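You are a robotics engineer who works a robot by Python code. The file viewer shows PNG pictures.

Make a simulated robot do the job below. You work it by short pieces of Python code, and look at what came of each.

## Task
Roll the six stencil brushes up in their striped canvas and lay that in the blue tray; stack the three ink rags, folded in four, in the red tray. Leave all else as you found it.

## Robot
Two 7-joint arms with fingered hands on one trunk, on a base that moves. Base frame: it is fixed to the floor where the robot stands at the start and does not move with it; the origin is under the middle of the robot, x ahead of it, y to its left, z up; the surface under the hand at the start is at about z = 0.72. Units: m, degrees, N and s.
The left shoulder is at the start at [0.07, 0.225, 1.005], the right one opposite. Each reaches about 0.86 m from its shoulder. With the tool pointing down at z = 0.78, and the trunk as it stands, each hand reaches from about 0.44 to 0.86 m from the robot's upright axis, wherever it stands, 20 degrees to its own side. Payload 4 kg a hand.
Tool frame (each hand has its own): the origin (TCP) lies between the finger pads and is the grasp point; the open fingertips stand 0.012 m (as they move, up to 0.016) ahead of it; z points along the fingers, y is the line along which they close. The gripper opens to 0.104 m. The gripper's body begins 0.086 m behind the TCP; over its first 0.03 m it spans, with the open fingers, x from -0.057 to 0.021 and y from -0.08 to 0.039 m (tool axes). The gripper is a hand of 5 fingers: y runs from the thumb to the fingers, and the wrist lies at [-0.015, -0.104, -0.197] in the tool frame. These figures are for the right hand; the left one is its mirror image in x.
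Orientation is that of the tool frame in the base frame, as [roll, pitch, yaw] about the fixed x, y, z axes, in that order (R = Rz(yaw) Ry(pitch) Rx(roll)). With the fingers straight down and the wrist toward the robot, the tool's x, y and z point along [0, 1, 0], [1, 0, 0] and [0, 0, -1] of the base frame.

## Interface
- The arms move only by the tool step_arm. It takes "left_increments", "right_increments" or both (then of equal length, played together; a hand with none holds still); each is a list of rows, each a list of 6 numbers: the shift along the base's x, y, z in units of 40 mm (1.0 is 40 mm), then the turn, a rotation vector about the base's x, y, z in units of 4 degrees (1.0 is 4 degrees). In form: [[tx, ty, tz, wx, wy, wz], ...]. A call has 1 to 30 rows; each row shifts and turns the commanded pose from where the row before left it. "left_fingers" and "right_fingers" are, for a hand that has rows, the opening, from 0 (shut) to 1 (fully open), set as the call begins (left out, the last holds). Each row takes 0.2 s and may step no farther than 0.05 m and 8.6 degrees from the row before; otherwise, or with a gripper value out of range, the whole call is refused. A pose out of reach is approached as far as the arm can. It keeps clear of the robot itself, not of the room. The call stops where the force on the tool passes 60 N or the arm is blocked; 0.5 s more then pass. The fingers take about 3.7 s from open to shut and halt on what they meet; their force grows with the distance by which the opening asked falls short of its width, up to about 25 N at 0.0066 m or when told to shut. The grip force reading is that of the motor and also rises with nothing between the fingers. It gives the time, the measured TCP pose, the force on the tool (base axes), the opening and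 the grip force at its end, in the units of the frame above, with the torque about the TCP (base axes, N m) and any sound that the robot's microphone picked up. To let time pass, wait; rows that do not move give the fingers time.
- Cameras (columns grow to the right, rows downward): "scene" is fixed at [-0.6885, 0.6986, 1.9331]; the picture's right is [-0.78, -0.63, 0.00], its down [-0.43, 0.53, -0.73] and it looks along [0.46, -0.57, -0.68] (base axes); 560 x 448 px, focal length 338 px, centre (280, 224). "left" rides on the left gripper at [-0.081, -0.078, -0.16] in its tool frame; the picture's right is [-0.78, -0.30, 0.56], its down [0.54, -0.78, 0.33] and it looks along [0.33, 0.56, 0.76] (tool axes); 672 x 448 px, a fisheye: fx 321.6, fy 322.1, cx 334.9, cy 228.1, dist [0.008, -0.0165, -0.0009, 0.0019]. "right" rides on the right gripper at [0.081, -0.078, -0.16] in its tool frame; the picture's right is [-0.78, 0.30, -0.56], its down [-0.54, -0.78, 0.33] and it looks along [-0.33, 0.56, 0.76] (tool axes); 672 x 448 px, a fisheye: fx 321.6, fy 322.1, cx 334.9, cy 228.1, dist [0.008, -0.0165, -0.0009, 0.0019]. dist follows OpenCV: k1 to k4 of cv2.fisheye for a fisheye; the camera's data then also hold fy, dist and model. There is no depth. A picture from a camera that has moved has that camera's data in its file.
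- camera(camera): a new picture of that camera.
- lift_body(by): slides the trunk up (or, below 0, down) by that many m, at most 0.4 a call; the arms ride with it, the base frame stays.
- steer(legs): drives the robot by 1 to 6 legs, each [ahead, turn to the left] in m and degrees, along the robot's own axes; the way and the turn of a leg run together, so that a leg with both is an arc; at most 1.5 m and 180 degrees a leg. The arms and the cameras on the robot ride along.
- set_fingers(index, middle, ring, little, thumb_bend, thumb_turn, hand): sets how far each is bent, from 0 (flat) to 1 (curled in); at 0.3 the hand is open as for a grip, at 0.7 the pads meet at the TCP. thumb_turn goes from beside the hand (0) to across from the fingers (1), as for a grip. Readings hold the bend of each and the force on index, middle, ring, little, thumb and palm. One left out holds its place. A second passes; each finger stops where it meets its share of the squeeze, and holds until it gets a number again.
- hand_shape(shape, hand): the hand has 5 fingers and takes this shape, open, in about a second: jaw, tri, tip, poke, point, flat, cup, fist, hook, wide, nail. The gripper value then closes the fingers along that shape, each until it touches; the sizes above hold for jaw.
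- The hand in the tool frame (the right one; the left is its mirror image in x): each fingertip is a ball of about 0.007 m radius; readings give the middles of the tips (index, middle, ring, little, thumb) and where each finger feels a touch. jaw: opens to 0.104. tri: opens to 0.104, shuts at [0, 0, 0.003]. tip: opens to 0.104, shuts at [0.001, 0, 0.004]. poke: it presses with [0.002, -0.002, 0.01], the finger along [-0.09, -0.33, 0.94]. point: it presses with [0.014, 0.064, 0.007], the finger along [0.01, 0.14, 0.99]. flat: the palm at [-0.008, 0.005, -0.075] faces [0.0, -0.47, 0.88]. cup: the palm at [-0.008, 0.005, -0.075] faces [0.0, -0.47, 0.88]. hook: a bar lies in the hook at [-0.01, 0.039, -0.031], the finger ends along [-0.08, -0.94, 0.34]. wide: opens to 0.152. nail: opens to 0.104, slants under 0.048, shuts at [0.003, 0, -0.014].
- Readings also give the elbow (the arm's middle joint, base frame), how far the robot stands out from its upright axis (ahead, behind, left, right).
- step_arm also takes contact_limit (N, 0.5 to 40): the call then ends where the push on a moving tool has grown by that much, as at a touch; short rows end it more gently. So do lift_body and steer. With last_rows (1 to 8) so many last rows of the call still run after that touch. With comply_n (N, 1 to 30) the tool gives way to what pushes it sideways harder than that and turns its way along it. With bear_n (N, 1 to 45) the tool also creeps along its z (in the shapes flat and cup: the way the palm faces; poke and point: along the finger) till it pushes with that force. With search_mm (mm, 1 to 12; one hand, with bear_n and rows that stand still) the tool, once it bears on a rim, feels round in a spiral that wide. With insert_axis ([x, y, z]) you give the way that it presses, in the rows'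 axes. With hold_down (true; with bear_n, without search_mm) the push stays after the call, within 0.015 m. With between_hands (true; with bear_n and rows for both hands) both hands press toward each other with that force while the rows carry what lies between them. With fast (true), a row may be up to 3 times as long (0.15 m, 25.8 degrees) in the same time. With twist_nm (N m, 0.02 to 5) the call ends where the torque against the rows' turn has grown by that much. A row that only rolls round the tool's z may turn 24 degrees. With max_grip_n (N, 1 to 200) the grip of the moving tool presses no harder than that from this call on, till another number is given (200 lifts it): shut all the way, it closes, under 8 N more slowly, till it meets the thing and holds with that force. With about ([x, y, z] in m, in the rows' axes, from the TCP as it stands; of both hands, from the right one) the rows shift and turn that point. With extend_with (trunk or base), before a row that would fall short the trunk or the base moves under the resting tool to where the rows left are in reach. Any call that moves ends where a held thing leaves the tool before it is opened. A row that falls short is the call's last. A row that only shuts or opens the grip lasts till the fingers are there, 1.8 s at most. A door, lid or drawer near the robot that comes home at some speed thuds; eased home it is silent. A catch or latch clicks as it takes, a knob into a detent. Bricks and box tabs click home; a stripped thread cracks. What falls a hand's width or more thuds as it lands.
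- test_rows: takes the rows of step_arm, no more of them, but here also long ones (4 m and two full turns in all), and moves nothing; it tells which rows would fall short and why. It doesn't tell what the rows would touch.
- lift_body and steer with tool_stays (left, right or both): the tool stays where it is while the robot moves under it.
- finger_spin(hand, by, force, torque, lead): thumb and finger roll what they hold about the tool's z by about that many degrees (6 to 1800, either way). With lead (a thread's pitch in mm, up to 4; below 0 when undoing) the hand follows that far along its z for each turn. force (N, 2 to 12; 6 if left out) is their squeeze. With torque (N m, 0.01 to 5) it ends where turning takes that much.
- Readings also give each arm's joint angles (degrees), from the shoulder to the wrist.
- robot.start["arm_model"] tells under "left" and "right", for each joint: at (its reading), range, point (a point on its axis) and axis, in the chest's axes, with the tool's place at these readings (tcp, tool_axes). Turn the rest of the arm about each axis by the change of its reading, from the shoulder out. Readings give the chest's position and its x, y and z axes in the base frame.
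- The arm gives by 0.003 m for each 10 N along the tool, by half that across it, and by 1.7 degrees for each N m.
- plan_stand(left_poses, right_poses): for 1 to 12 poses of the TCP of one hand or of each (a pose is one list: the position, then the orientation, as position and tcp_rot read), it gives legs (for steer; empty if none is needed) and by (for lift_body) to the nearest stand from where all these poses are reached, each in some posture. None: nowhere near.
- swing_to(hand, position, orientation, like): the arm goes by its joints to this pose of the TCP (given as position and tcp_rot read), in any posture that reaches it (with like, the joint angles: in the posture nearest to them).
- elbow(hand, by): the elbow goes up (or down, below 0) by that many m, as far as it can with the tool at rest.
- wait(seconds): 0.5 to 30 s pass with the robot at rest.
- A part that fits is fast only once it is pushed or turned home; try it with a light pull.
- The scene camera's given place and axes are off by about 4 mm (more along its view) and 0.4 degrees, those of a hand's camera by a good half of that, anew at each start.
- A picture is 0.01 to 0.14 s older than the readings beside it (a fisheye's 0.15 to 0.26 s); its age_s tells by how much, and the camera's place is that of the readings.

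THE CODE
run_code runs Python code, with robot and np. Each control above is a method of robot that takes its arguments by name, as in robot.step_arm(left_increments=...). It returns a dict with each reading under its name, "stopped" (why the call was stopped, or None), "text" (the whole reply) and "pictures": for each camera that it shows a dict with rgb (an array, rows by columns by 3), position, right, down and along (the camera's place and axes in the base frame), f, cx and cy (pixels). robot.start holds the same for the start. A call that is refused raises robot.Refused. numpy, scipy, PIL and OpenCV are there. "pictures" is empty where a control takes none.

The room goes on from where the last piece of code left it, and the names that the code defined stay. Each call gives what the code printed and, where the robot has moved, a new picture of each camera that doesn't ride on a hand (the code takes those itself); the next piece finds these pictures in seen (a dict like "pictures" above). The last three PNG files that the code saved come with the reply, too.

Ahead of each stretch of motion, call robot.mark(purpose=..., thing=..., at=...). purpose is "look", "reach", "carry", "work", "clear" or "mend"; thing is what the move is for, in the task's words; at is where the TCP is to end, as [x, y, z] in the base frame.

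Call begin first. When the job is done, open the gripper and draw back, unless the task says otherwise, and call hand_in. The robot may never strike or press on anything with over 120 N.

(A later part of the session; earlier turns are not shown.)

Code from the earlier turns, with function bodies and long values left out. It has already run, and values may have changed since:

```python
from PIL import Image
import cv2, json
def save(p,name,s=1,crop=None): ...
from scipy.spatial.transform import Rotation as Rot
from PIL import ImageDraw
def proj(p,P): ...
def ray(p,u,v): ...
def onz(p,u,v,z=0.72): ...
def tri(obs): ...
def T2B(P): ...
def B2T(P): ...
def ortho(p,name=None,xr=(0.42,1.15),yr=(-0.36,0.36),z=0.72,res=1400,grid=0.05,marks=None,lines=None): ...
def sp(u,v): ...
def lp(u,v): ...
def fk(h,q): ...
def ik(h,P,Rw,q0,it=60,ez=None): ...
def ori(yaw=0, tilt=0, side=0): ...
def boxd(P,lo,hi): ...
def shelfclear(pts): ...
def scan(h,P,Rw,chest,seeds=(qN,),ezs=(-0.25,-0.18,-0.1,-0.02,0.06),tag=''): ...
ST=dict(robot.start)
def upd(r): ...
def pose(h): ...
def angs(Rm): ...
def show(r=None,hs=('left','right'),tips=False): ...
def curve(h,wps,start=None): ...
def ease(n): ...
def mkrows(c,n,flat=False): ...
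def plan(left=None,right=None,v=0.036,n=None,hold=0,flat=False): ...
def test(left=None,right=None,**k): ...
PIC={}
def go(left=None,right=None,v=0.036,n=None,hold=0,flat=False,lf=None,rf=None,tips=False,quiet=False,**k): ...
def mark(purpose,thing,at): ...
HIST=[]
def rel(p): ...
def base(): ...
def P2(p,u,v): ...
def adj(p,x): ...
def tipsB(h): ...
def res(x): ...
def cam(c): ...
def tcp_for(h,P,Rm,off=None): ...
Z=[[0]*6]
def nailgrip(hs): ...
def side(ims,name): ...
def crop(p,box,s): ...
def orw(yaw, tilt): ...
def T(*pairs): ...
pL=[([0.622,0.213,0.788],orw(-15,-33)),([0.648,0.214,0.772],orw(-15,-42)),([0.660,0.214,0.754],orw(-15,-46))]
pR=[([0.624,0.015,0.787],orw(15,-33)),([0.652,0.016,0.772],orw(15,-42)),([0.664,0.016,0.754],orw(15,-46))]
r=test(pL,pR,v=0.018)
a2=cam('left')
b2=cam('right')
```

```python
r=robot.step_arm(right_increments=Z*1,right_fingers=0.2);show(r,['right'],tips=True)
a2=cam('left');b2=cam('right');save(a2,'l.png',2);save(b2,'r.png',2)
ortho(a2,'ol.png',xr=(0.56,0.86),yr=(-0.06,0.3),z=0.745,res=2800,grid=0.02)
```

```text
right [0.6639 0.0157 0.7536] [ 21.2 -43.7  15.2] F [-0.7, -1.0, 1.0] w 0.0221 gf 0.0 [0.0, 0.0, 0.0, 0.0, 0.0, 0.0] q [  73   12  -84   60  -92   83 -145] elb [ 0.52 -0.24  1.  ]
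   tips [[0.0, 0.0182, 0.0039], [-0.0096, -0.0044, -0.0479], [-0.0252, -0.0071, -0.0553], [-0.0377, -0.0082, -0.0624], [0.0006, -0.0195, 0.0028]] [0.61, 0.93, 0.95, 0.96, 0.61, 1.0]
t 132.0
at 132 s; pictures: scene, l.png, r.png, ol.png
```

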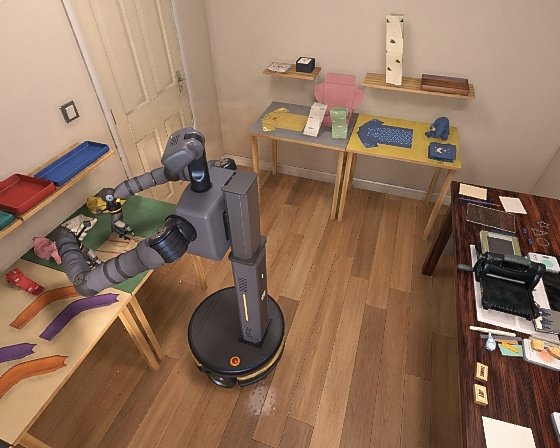

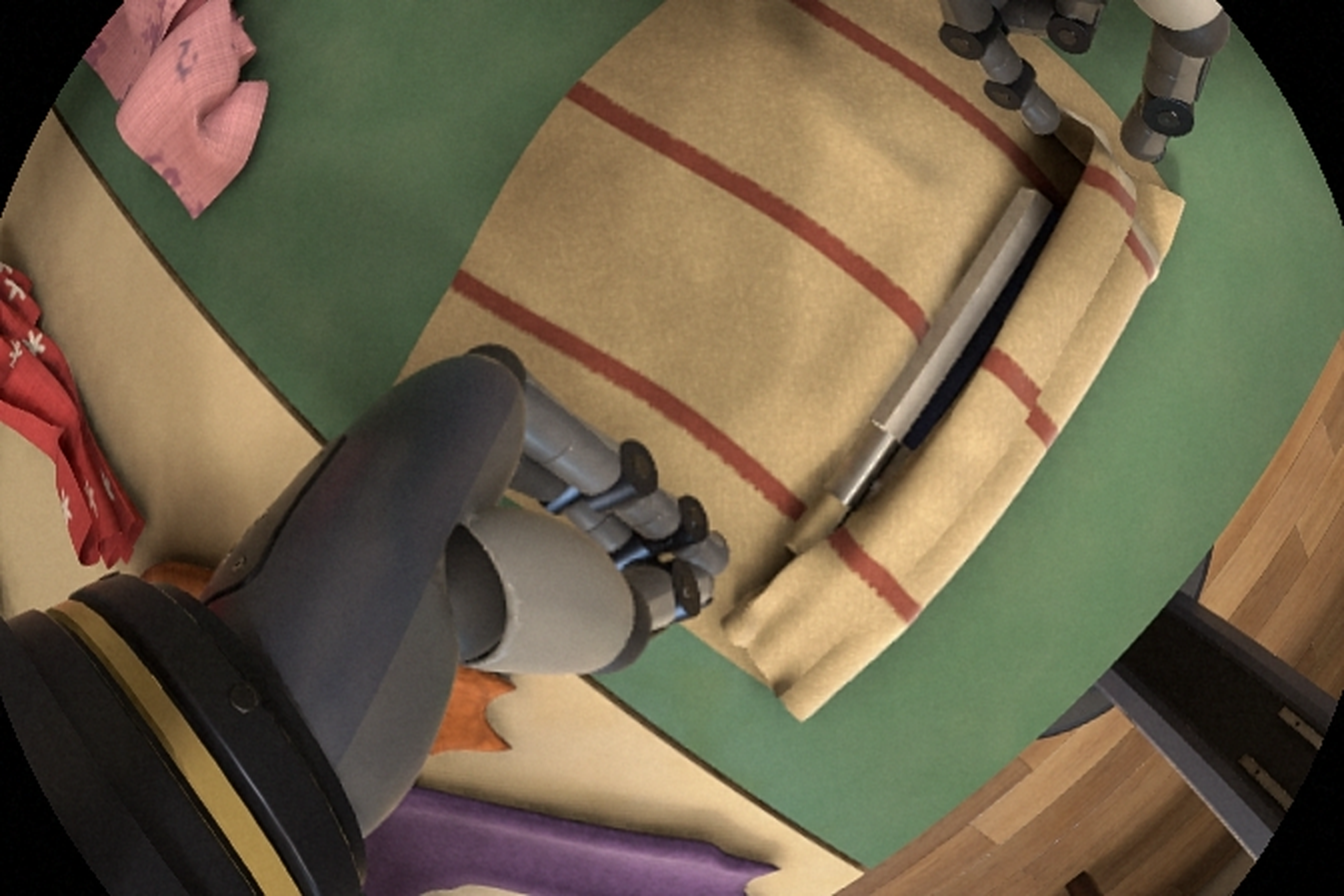

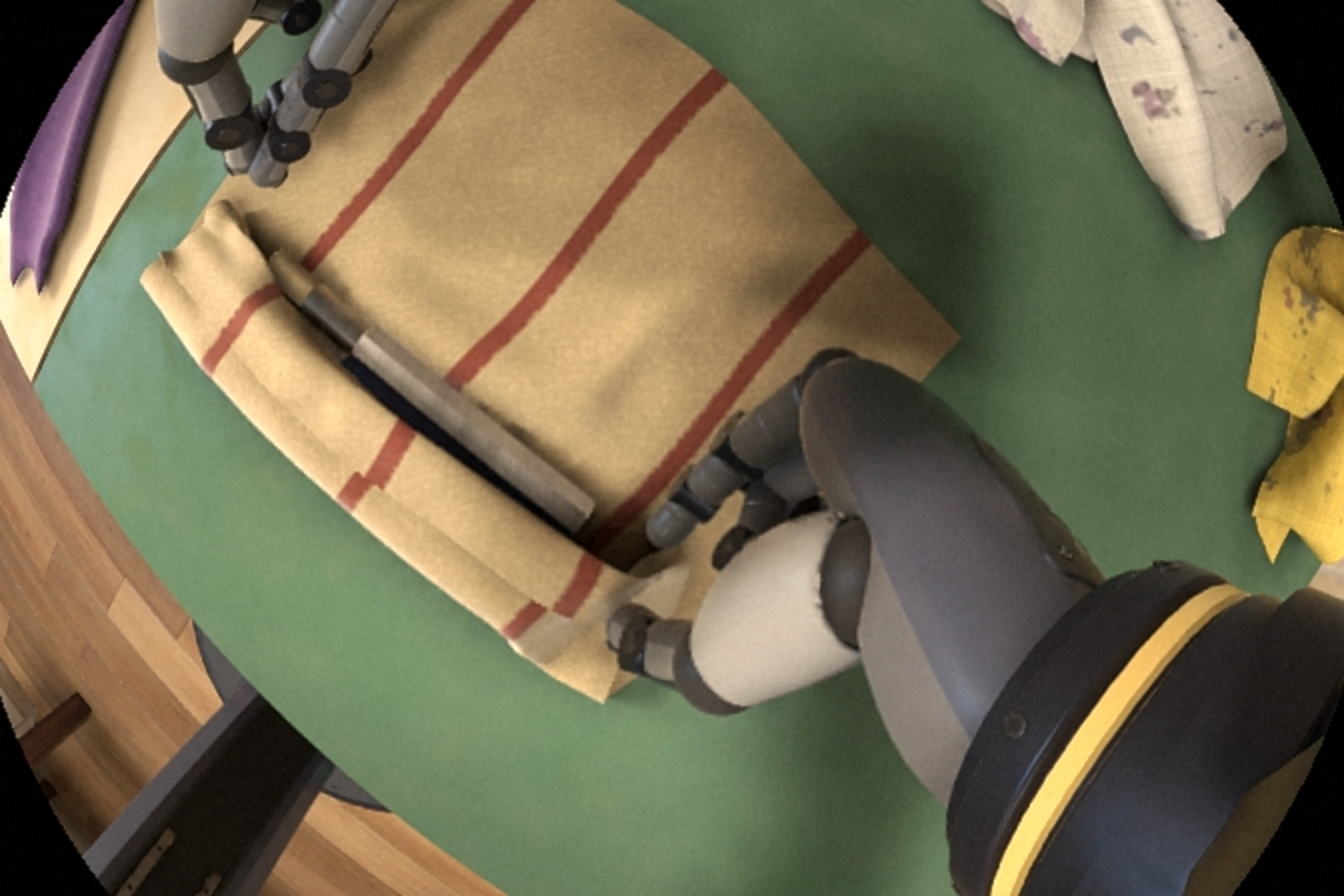

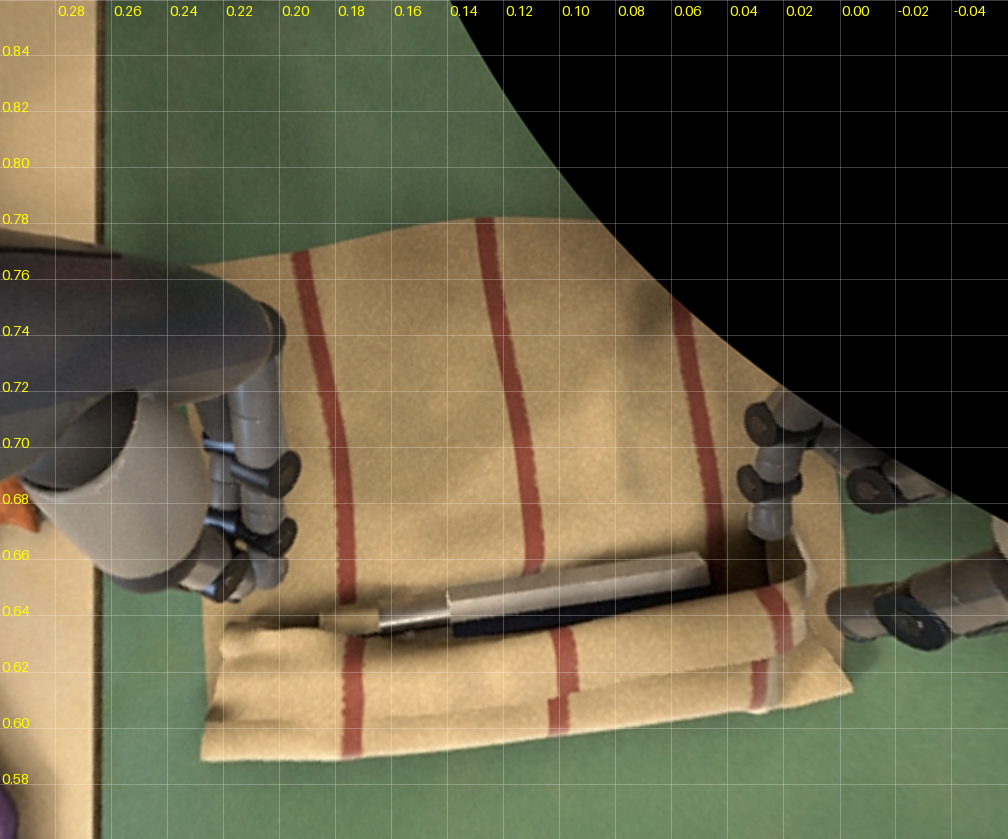

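```python
T(('s2 apex R',1000,349,414,432),('s2 apex L',984,366,398,420),('s2 hemedge R',1041,389,384,488),('s2 hemedge L',1029,409,367,475),('s2 back',1051,435,345,500),
('s3 apex',836,536,274,289),('s3 hem',897,595,226,339),('s3 back',913,614,208,365),
('s1 apex',1088,172,592,558),('s1 hem',1133,206,561,612),('s1 back',1153,268,510,634),
('white end',1040,200,586,519),('white ferrule',880,430,360,343),('corner L back',803,719,142,281),('corner L apex',725,628,216,202),('corner R back',1184,201,603,701),
('far s2',574,91,720,75),('blue ferrule',908,443,345,362))
```

```text
s2 apex R [0.6392 0.099  0.7565] [-1.3 -1.3]
s2 apex L [0.6378 0.1055 0.7541] [-0.4 -0.4]
s2 hemedge R [0.6164 0.0947 0.7503] [-0.4 -0.4]
s2 hemedge L [0.6146 0.1018 0.7495] [-0.4 -0.4]
s2 back [0.6027 0.1017 0.7504] [-0.2 -0.2]
s3 apex [0.6296 0.1736 0.7413] [-0.2 -0.2]
s3 hem [0.606  0.1727 0.7511] [-1.8 -2.1]
s3 back [0.5931 0.174  0.748 ] [-0.5 -0.6]
s1 apex [0.653  0.0339 0.7565] [-0.4 -0.3]
s1 hem [0.6337 0.0277 0.7573] [0.2 0.1]
s1 back [0.6114 0.0316 0.7505] [-0.3 -0.3]
white end [0.6517 0.0395 0.7282] [-1.  -0.9]
white ferrule [0.6377 0.1392 0.7281] [1.4 1.3]
corner L back [0.5853 0.2293 0.7391] [-0.1 -0.2]
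corner L apex [0.6309 0.2223 0.7361] [0.3 0.3]
corner R back [ 0.6067 -0.016   0.7315] [-0.2 -0.2]
far s2 [0.7914 0.1235 0.72  ] [-0.8 -0.6]
blue ferrule [0.6312 0.1364 0.7361] [0.7 0.6]
at 132 s; pictures: none, as the robot has not moved
```

```python
from scipy import ndimage as ndi
def avgcam(c,n=4):
    ps_=[cam(c) for i in range(n)];p=dict(ps_[-1]);p['rgb']=np.mean([q['rgb'].astype(np.float32) for q in ps_],0).round().astype(np.uint8);del HIST[-n:];HIST.append((c,p));PIC[c]=p;return p
def sweep(A,B,xr,yr,zs,res=1500,win=3.0,hp=3.0):
    sc=[];ims=[]
    def prep(p):
        q=dict(p);g=np.log(p['rgb'].astype(np.float32)+8);q['rgb']=g;return q
    A_,B_=prep(A),prep(B)
    for z in zs:
        x=ortho(A_,None,xr,yr,z,res);y=ortho(B_,None,xr,yr,z,res)
        x=x-cv2.GaussianBlur(x,(0,0),hp);y=y-cv2.GaussianBlur(y,(0,0),hp)
        G=lambda t:cv2.GaussianBlur(t.sum(-1),(0,0),win)
        sc.append(G(x*y)/np.sqrt(G(x*x)*G(y*y)+1e-9))
    sc=np.array(sc);sc=ndi.gaussian_filter(sc,(0.7,1.5,1.5))
    return zs[sc.argmax(0)],sc.max(0)
def hshow(Hm,C,xr,yr,res,name,zr=(0.715,0.765),thr=0.3,s=2,grid=0.02):
    im=cv2.applyColorMap((np.clip((Hm-zr[0])/(zr[1]-zr[0]),0,1)*255).astype(np.uint8),cv2.COLORMAP_TURBO)[...,::-1].copy();im[C<thr]=0
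    im=Image.fromarray(im).resize((Hm.shape[1]*s,Hm.shape[0]*s),Image.NEAREST);d=ImageDraw.Draw(im,'RGBA');R_=res*s
    for x in np.arange(np.ceil(xr[0]/grid)*grid,xr[1],grid):
        v=(xr[1]-x)*R_;d.line([(0,v),(im.width,v)],fill=(255,255,255,60));d.text((2,v-14),'%.2f'%x,fill='white',font_size=13)
    for y in np.arange(np.ceil(yr[0]/grid)*grid,yr[1],grid):
        u=(yr[1]-y)*R_;d.line([(u,0),(u,im.height)],fill=(255,255,255,60));d.text((u+2,2),'%.2f'%y,fill='white',font_size=13)
    im.save(name)
A=avgcam('left');B=avgcam('right')
xr=(0.56,0.72);yr=(-0.04,0.27);zs=np.arange(0.716,0.768,0.001)
Hm,C=sweep(A,B,xr,yr,zs,res=1800)
hshow(Hm,C,xr,yr,1800,'h.png')
for v in (0.05,0.08,0.11,0.14,0.165,0.2):
    j=int((yr[1]-v)*1800);print(v,[(round(u,3),int(round((np.median(Hm[int((xr[1]-u)*1800),j-6:j+7])-0.72)*1000))) for u in np.arange(0.59,0.665,0.005)])
```

```text
0.05 [(np.float64(0.59), 10), (np.float64(0.595), 18), (np.float64(0.6), 24), (np.float64(0.605), 27), (np.float64(0.61), 29), (np.float64(0.615), 29), (np.float64(0.62), 30), (np.float64(0.625), 37), (np.float64(0.63), 38), (np.float64(0.635), 36), (np.float64(0.64), 24), (np.float64(0.645), 33), (np.float64(0.65), 37), (np.float64(0.655), 41), (np.float64(0.66), 13), (np.float64(0.665), 12)]
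0.08 [(np.float64(0.59), 16), (np.float64(0.595), 23), (np.float64(0.6), 25), (np.float64(0.605), 29), (np.float64(0.61), 29), (np.float64(0.615), 29), (np.float64(0.62), 30), (np.float64(0.625), 32), (np.float64(0.63), 33), (np.float64(0.635), 25), (np.float64(0.64), 34), (np.float64(0.645), 18), (np.float64(0.65), 26), (np.float64(0.655), 14), (np.float64(0.66), 22), (np.float64(0.665), 19)]
0.11 [(np.float64(0.59), 21), (np.float64(0.595), 26), (np.float64(0.6), 29), (np.float64(0.605), 30), (np.float64(0.61), 30), (np.float64(0.615), 30), (np.float64(0.62), 32), (np.float64(0.625), 33), (np.float64(0.63), 34), (np.float64(0.635), 34), (np.float64(0.64), 19), (np.float64(0.645), 22), (np.float64(0.65), 26), (np.float64(0.655), 8), (np.float64(0.66), 9), (np.float64(0.665), 8)]
0.14 [(np.float64(0.59), 26), (np.float64(0.595), 28), (np.float64(0.6), 31), (np.float64(0.605), 39), (np.float64(0.61), 33), (np.float64(0.615), 33), (np.float64(0.62), 17), (np.float64(0.625), 34), (np.float64(0.63), 35), (np.float64(0.635), 14), (np.float64(0.64), 13), (np.float64(0.645), 42), (np.float64(0.65), 8), (np.float64(0.655), 9), (np.float64(0.66), 7), (np.float64(0.665), 5)]
0.165 [(np.float64(0.59), 28), (np.float64(0.595), 29), (np.float64(0.6), 29), (np.float64(0.605), 29), (np.float64(0.61), 30), (np.float64(0.615), 30), (np.float64(0.62), 30), (np.float64(0.625), 26), (np.float64(0.63), 21), (np.float64(0.635), 13), (np.float64(0.64), 12), (np.float64(0.645), -3), (np.float64(0.65), 4), (np.float64(0.655), 3), (np.float64(0.66), 3), (np.float64(0.665), 2)]
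0.2 [(np.float64(0.59), 26), (np.float64(0.595), 39), (np.float64(0.6), 43), (np.float64(0.605), 48), (np.float64(0.61), 36), (np.float64(0.615), 21), (np.float64(0.62), -2), (np.float64(0.625), 5), (np.float64(0.63), 22), (np.float64(0.635), 31), (np.float64(0.64), 3), (np.float64(0.645), 28), (np.float64(0.65), 32), (np.float64(0.655), 32), (np.float64(0.66), 37), (np.float64(0.665), 38)]
at 132 s; pictures: h.png
```

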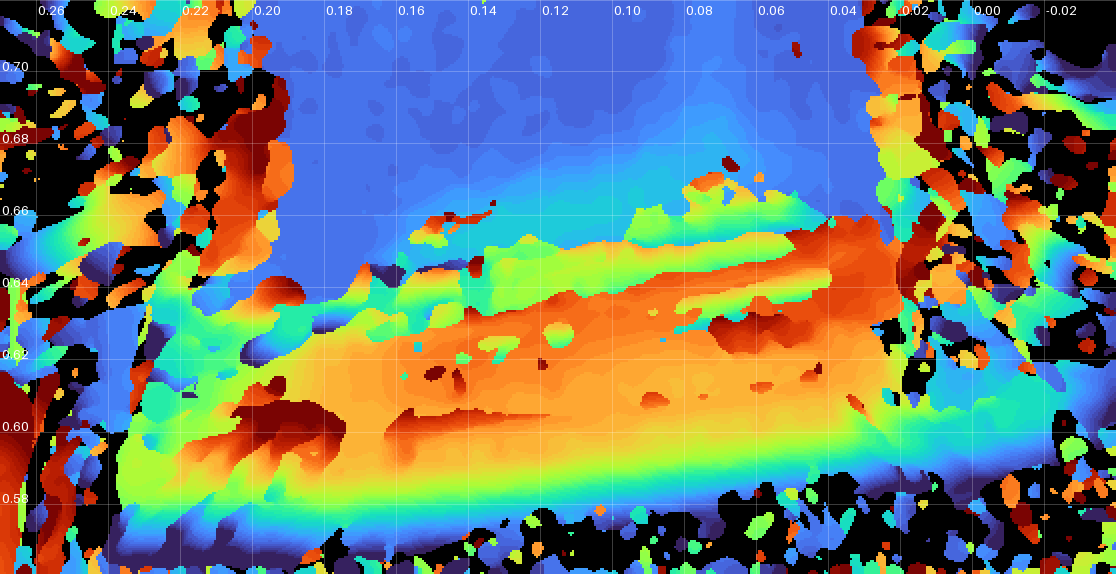

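```python
pl_,_=pose('left');pr_,_=pose('right')
oS=ori(-81)
mark('reach','striped canvas',[0.617,0.108,0.761])
pR=[(pr_+[0.012,-0.012,0.025],orw(15,-40)),([0.73,-0.10,0.79],ori(15,-5))]
pL=[(pl_+[0.005,0.0,0.025],orw(-20,-38)),([0.645,0.19,0.80],ori(-55,-12))]
go(pL,pR,lf=0.9)
upd(robot.hand_shape(shape='tip',hand='left'))
pL=[([0.62,0.115,0.79],oS),([0.617,0.108,0.773],oS)]
r=test(pL)
if 'every row is in reach' in r['text']: go(pL,lf=0.92,tips=True)
a2=cam('left');b2=cam('right');save(a2,'l.png',2);save(b2,'r.png',2)
ortho(a2,'ol.png',xr=(0.54,0.72),yr=(-0.06,0.3),z=0.751,res=2800,grid=0.02)
```

```text
left [0.6446 0.1899 0.8004] [-55.  -11.9  -0.4] F [1.2, 2.1, -0.9] w 0.0915 gf 0.1 [0.1, 0.0, 0.1, 0.0, 0.0, 0.0] q [ 57  45 -60 105  70 -75  -3] elb [0.42 0.48 0.97]
right [ 0.7299 -0.1001  0.7903] [14.7 -5.2  0.3] F [0.1, -0.5, 0.1] w 0.0221 gf 0.0 [0.0, 0.1, 0.1, 0.0, 0.0, 0.0] q [  76   39  -87   96 -125   62 -131] elb [ 0.46 -0.38  1.03]
t 134.5
6 rows: every row is in reach
left [0.6169 0.1081 0.7726] [-81.   -0.    0.1] F [2.7, 0.0, -1.5] w 0.096 gf 0.0 [0.1, 0.0, 0.0, 0.1, 0.0, 0.0] q [ 52  40 -62 103  79 -64 -29] elb [0.42 0.46 0.94]
   tips [[-0.0006, 0.055, 0.003], [0.0089, -0.0036, -0.0475], [0.0246, -0.0068, -0.0549], [0.0358, -0.0082, -0.0623], [0.0, -0.0559, 0.0027]] [0.33, 0.93, 0.95, 0.96, 0.32, 0.97]
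t 137.1
at 137 s; pictures: scene, l.png, r.png, ol.png
```

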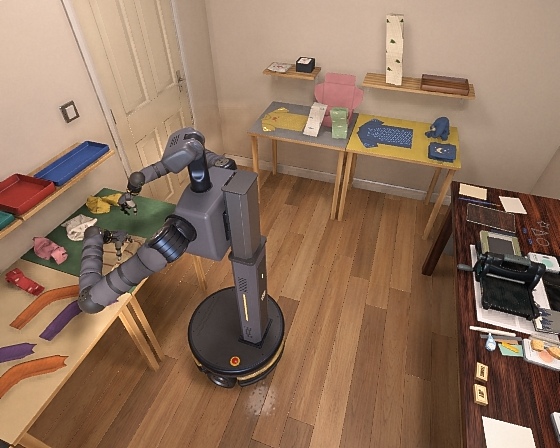

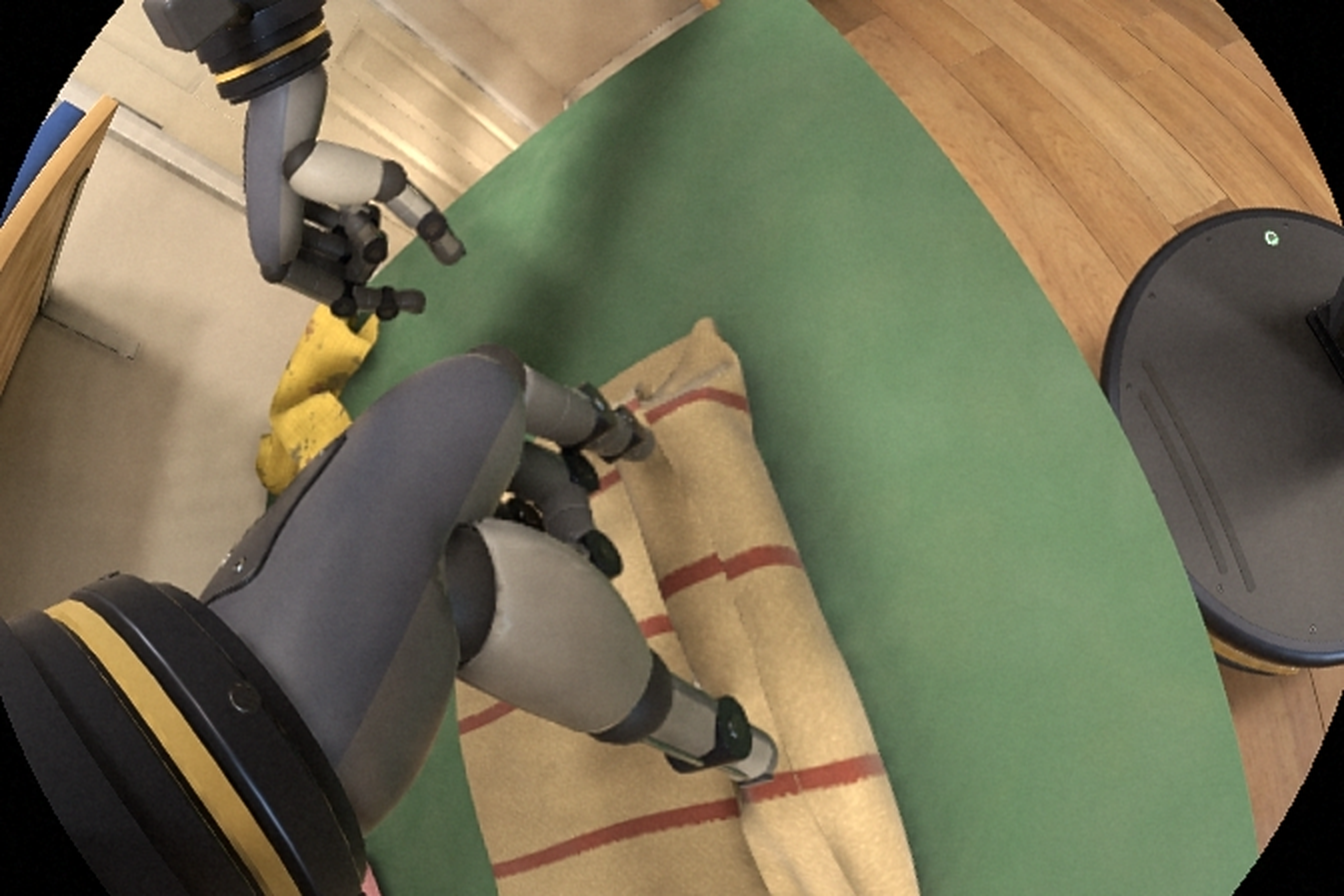

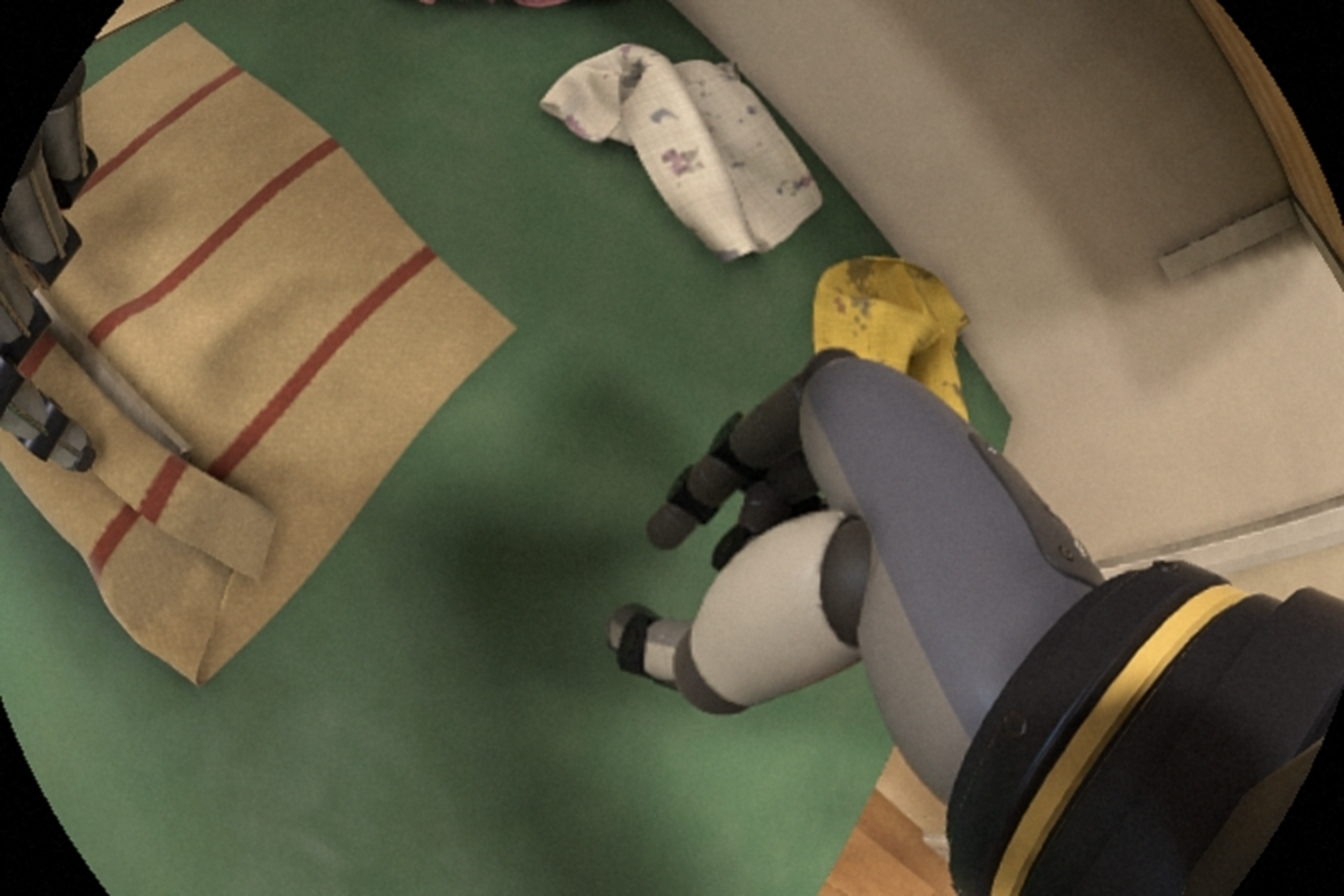

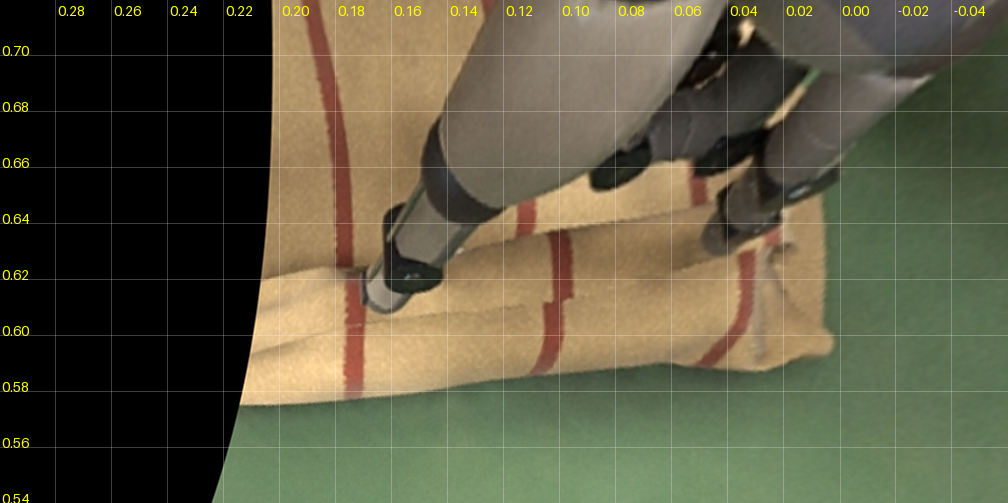

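```python
mark('work','striped canvas',[0.672,0.112,0.742])
go([([0.6185,0.108,0.7603],oS)],n=3,hold=1)
a2=cam('left');b2=cam('right');side([crop(a2,(280,150,500,430),3),crop(b2,(0,100,220,380),3)],'l0.png')
go([([0.640,0.1105,0.7598],oS)],n=4)
a2=cam('left');b2=cam('right');side([crop(a2,(280,150,500,430),3),crop(b2,(0,100,220,380),3)],'l.png')
```

```text
left [0.6186 0.1082 0.7605] [-80.9  -0.    0.1] F [5.4, -1.1, 1.6] w 0.096 gf 0.2 [0.0, 0.0, 0.0, 0.0, 0.1, 0.0] q [ 51  39 -62 102  79 -63 -30] elb [0.42 0.45 0.93]
t 138.2
left [0.6403 0.1096 0.7599] [-81.   -0.    0.1] F [1.1, -1.1, -1.5] w 0.096 gf 0.0 [0.0, 0.0, 0.1, 0.0, 0.0, 0.0] q [ 52  37 -62  97  81 -64 -33] elb [0.43 0.45 0.94]
t 139.3
at 139 s; pictures: scene, l0.png, l.png
```

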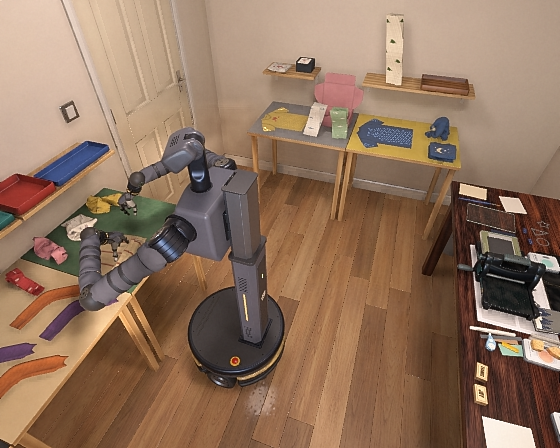

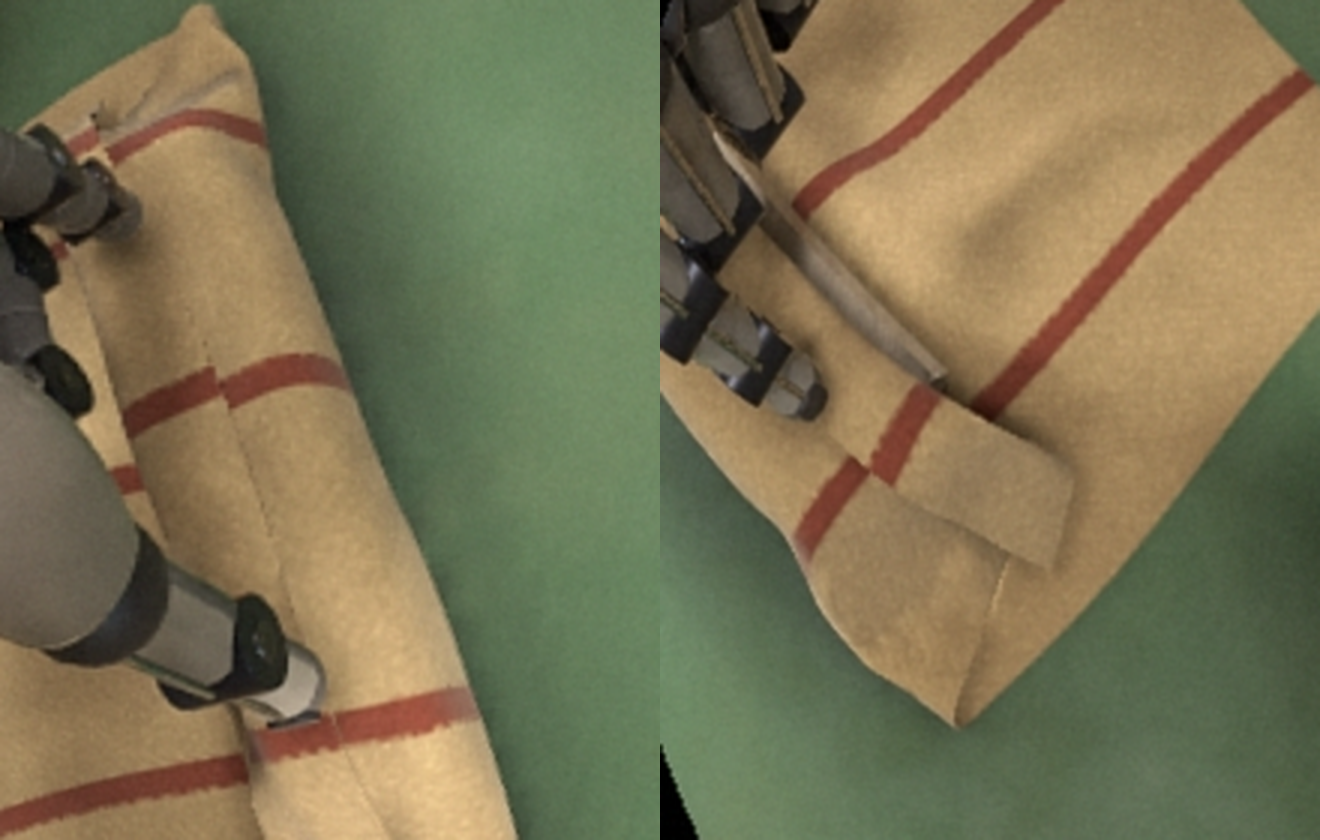

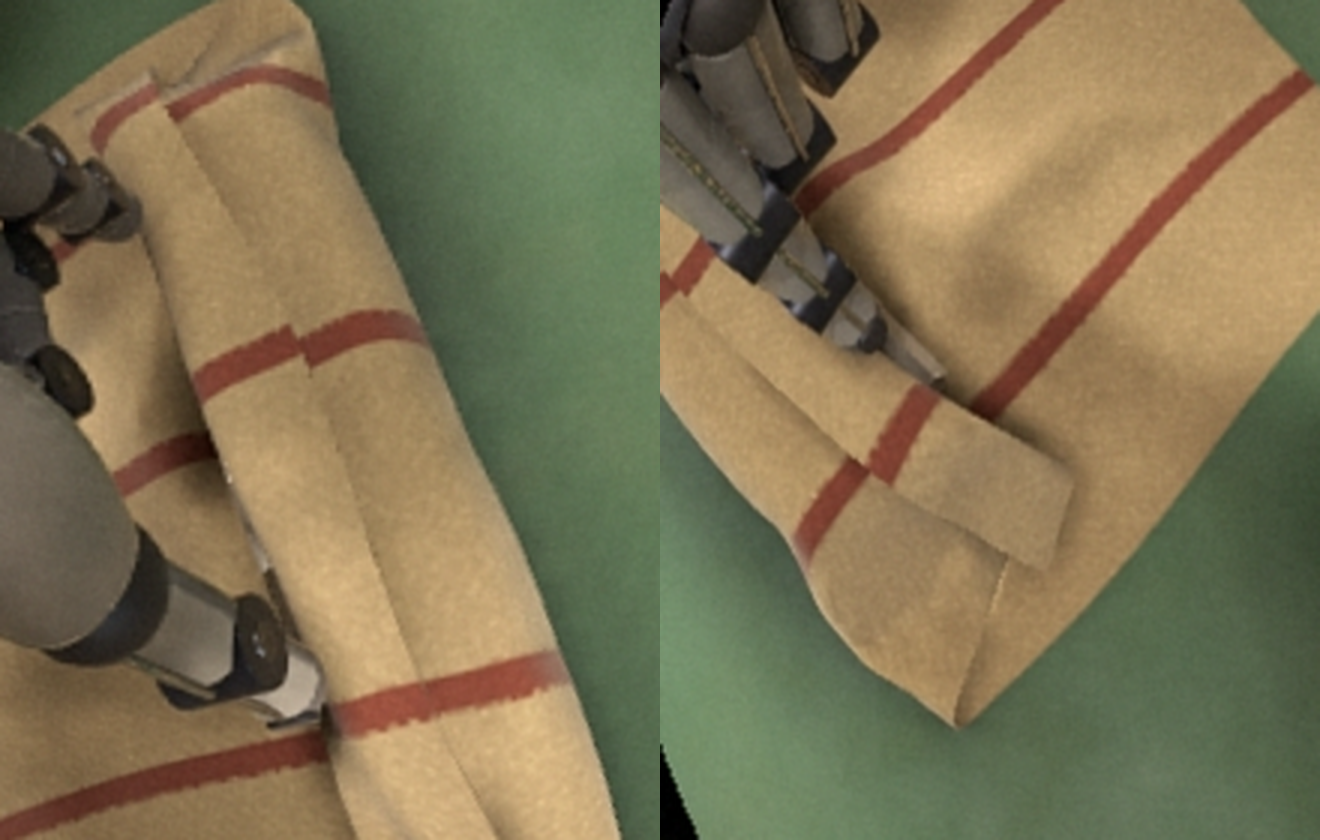

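```python
mark('mend','striped canvas',[0.672,0.112,0.742])
go([([0.638,0.109,0.772],oS),([0.614,0.108,0.772],oS),([0.610,0.107,0.7572],oS)],v=0.018,hold=1)
a2=cam('left');b2=cam('right');side([crop(a2,(280,150,500,430),3),crop(b2,(0,100,220,380),3)],'l0.png')
```

```text
left [0.6098 0.1074 0.7572] [-80.9  -0.    0.2] F [0.9, 2.0, -0.4] w 0.096 gf 0.0 [0.0, 0.1, 0.1, 0.0, 0.0, 0.0] q [ 50  40 -62 104  78 -63 -29] elb [0.42 0.46 0.93]
t 140.5
at 141 s; pictures: scene, l0.png
```

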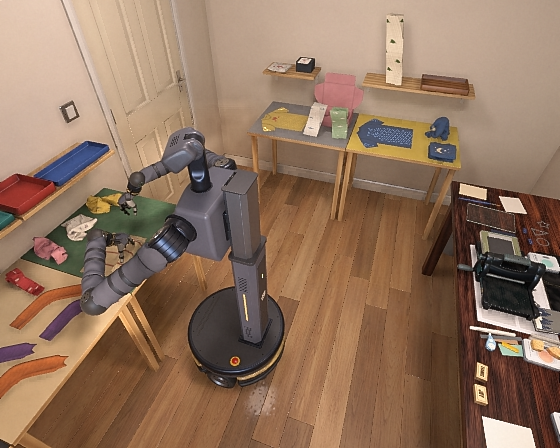

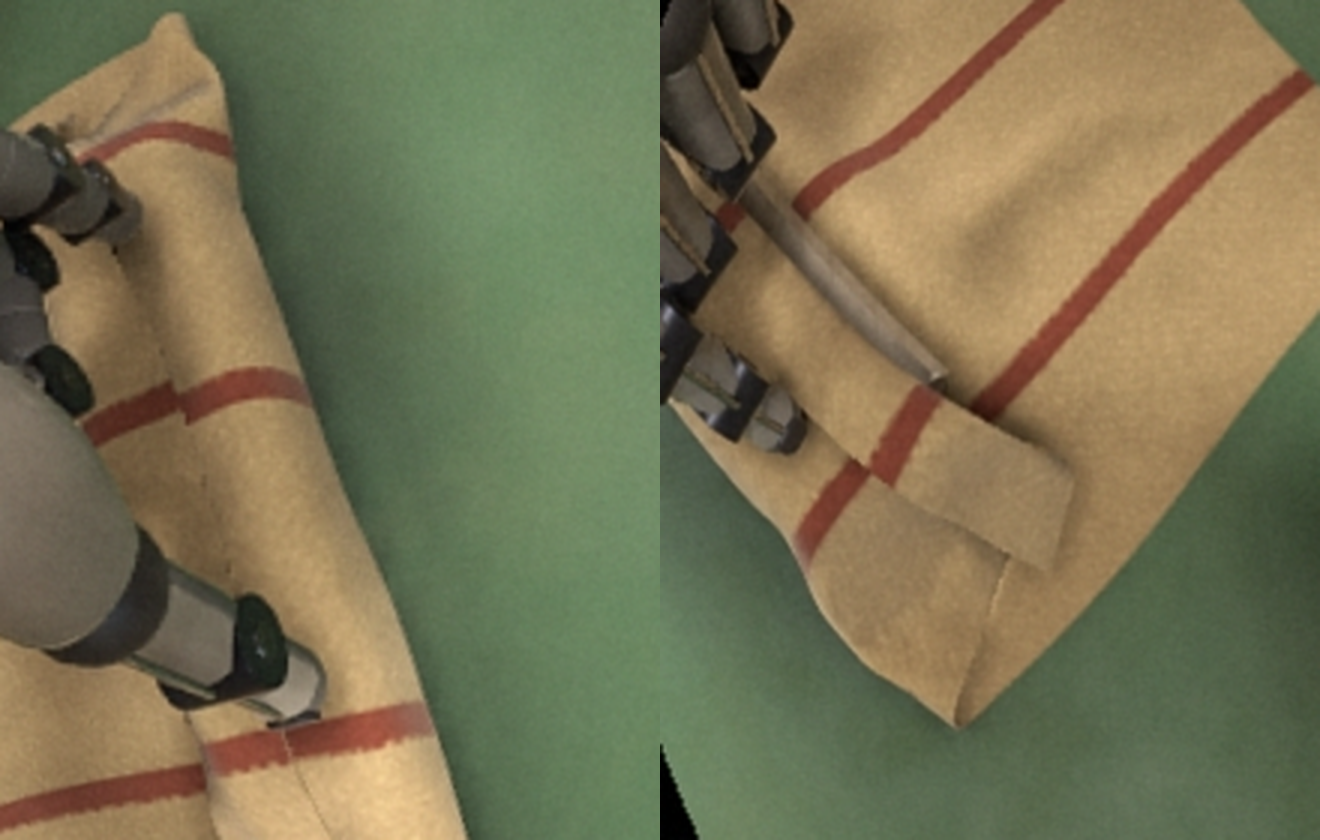

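```python
for i in range(3):
    r=upd(robot.step_arm(left_increments=[[0,0,-0.0012/0.04,0,0,0]]))
    f=ST['left_finger forces'];print(np.round(pose('left')[0],4),f,ST['left_ft_force'])
    if max(f)>0.35: break
p0,_=pose('left')
go([(p0+[0.026,0.003,0.0005],oS)],n=5)
a2=cam('left');b2=cam('right');side([crop(a2,(280,150,500,430),3),crop(b2,(0,100,220,380),3)],'l.png')
```

```text
[0.6102 0.1074 0.7561] [0.0, 0.0, 0.1, 0.0, 0.0, 0.0] [1.0, 0.7, 0.4]
[0.6103 0.1073 0.7555] [0.1, 0.1, 0.1, 0.1, 0.0, 0.0] [0.8, 0.9, 0.5]
[0.6104 0.1073 0.7536] [0.0, 0.0, 0.0, 0.0, 0.3, 0.0] [1.4, 1.6, 0.3]
left [0.6353 0.1101 0.7545] [-81.3  -0.   -0.3] F [0.7, -1.2, -0.8] w 0.0903 gf 0.1 [0.0, 0.0, 0.0, 0.0, 0.5, 0.1] q [ 51  38 -62  97  80 -64 -34] elb [0.43 0.45 0.93]
t 144.2
at 144 s; pictures: scene, l.png
```

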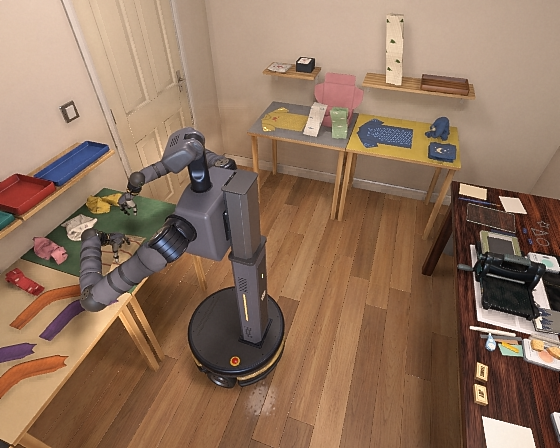

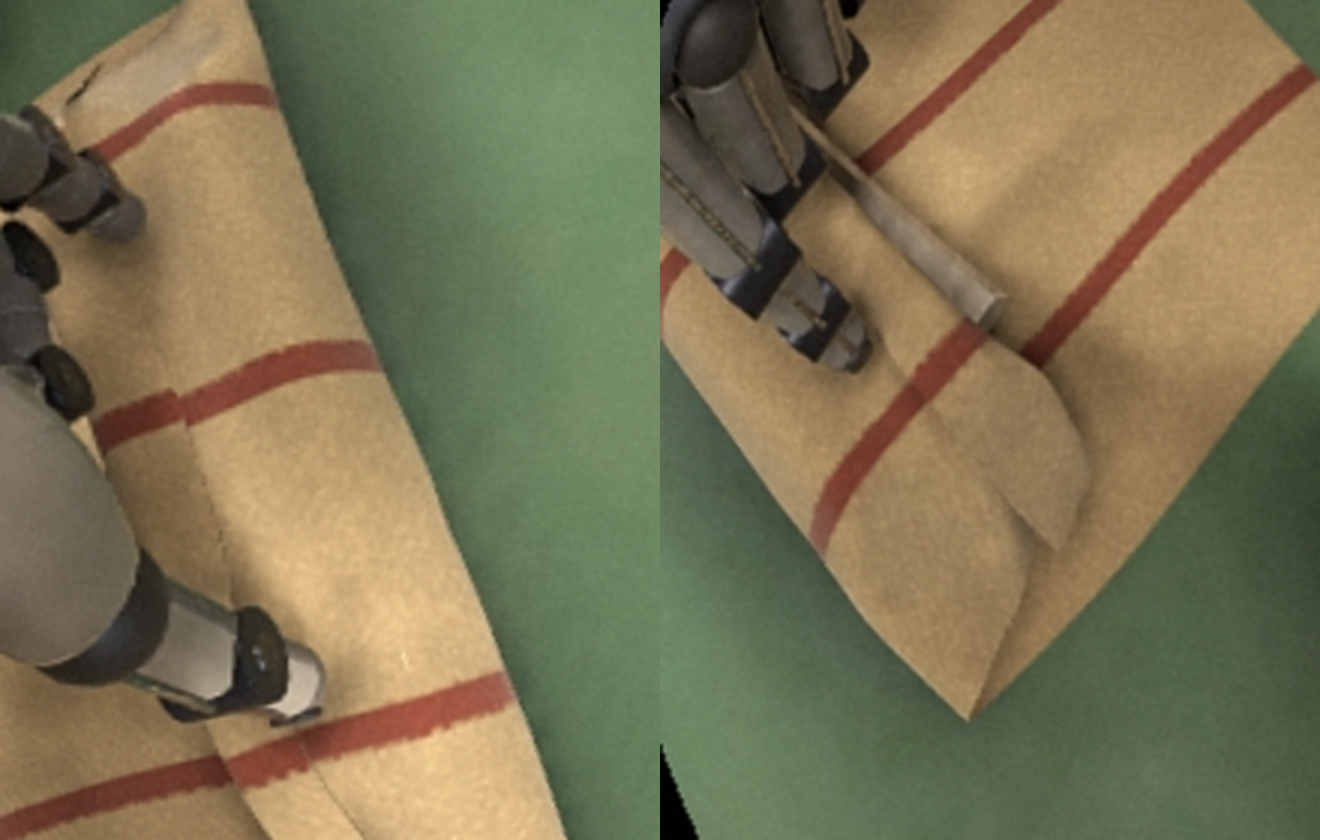

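```python
A=avgcam('left');B=avgcam('right');save(A,'l.png',2);save(B,'r.png',2)
xr=(0.56,0.72);yr=(-0.04,0.27);zs=np.arange(0.716,0.768,0.001)
ortho(A,'ol.png',xr=(0.54,0.82),yr=(-0.06,0.3),z=0.74,res=2800,grid=0.02)
print(B2T(onz(*P2(B,230,412),0.728)))
```

```text
[0.67861268 0.04099771 0.728     ]
at 144 s; pictures: l.png, r.png, ol.png
```

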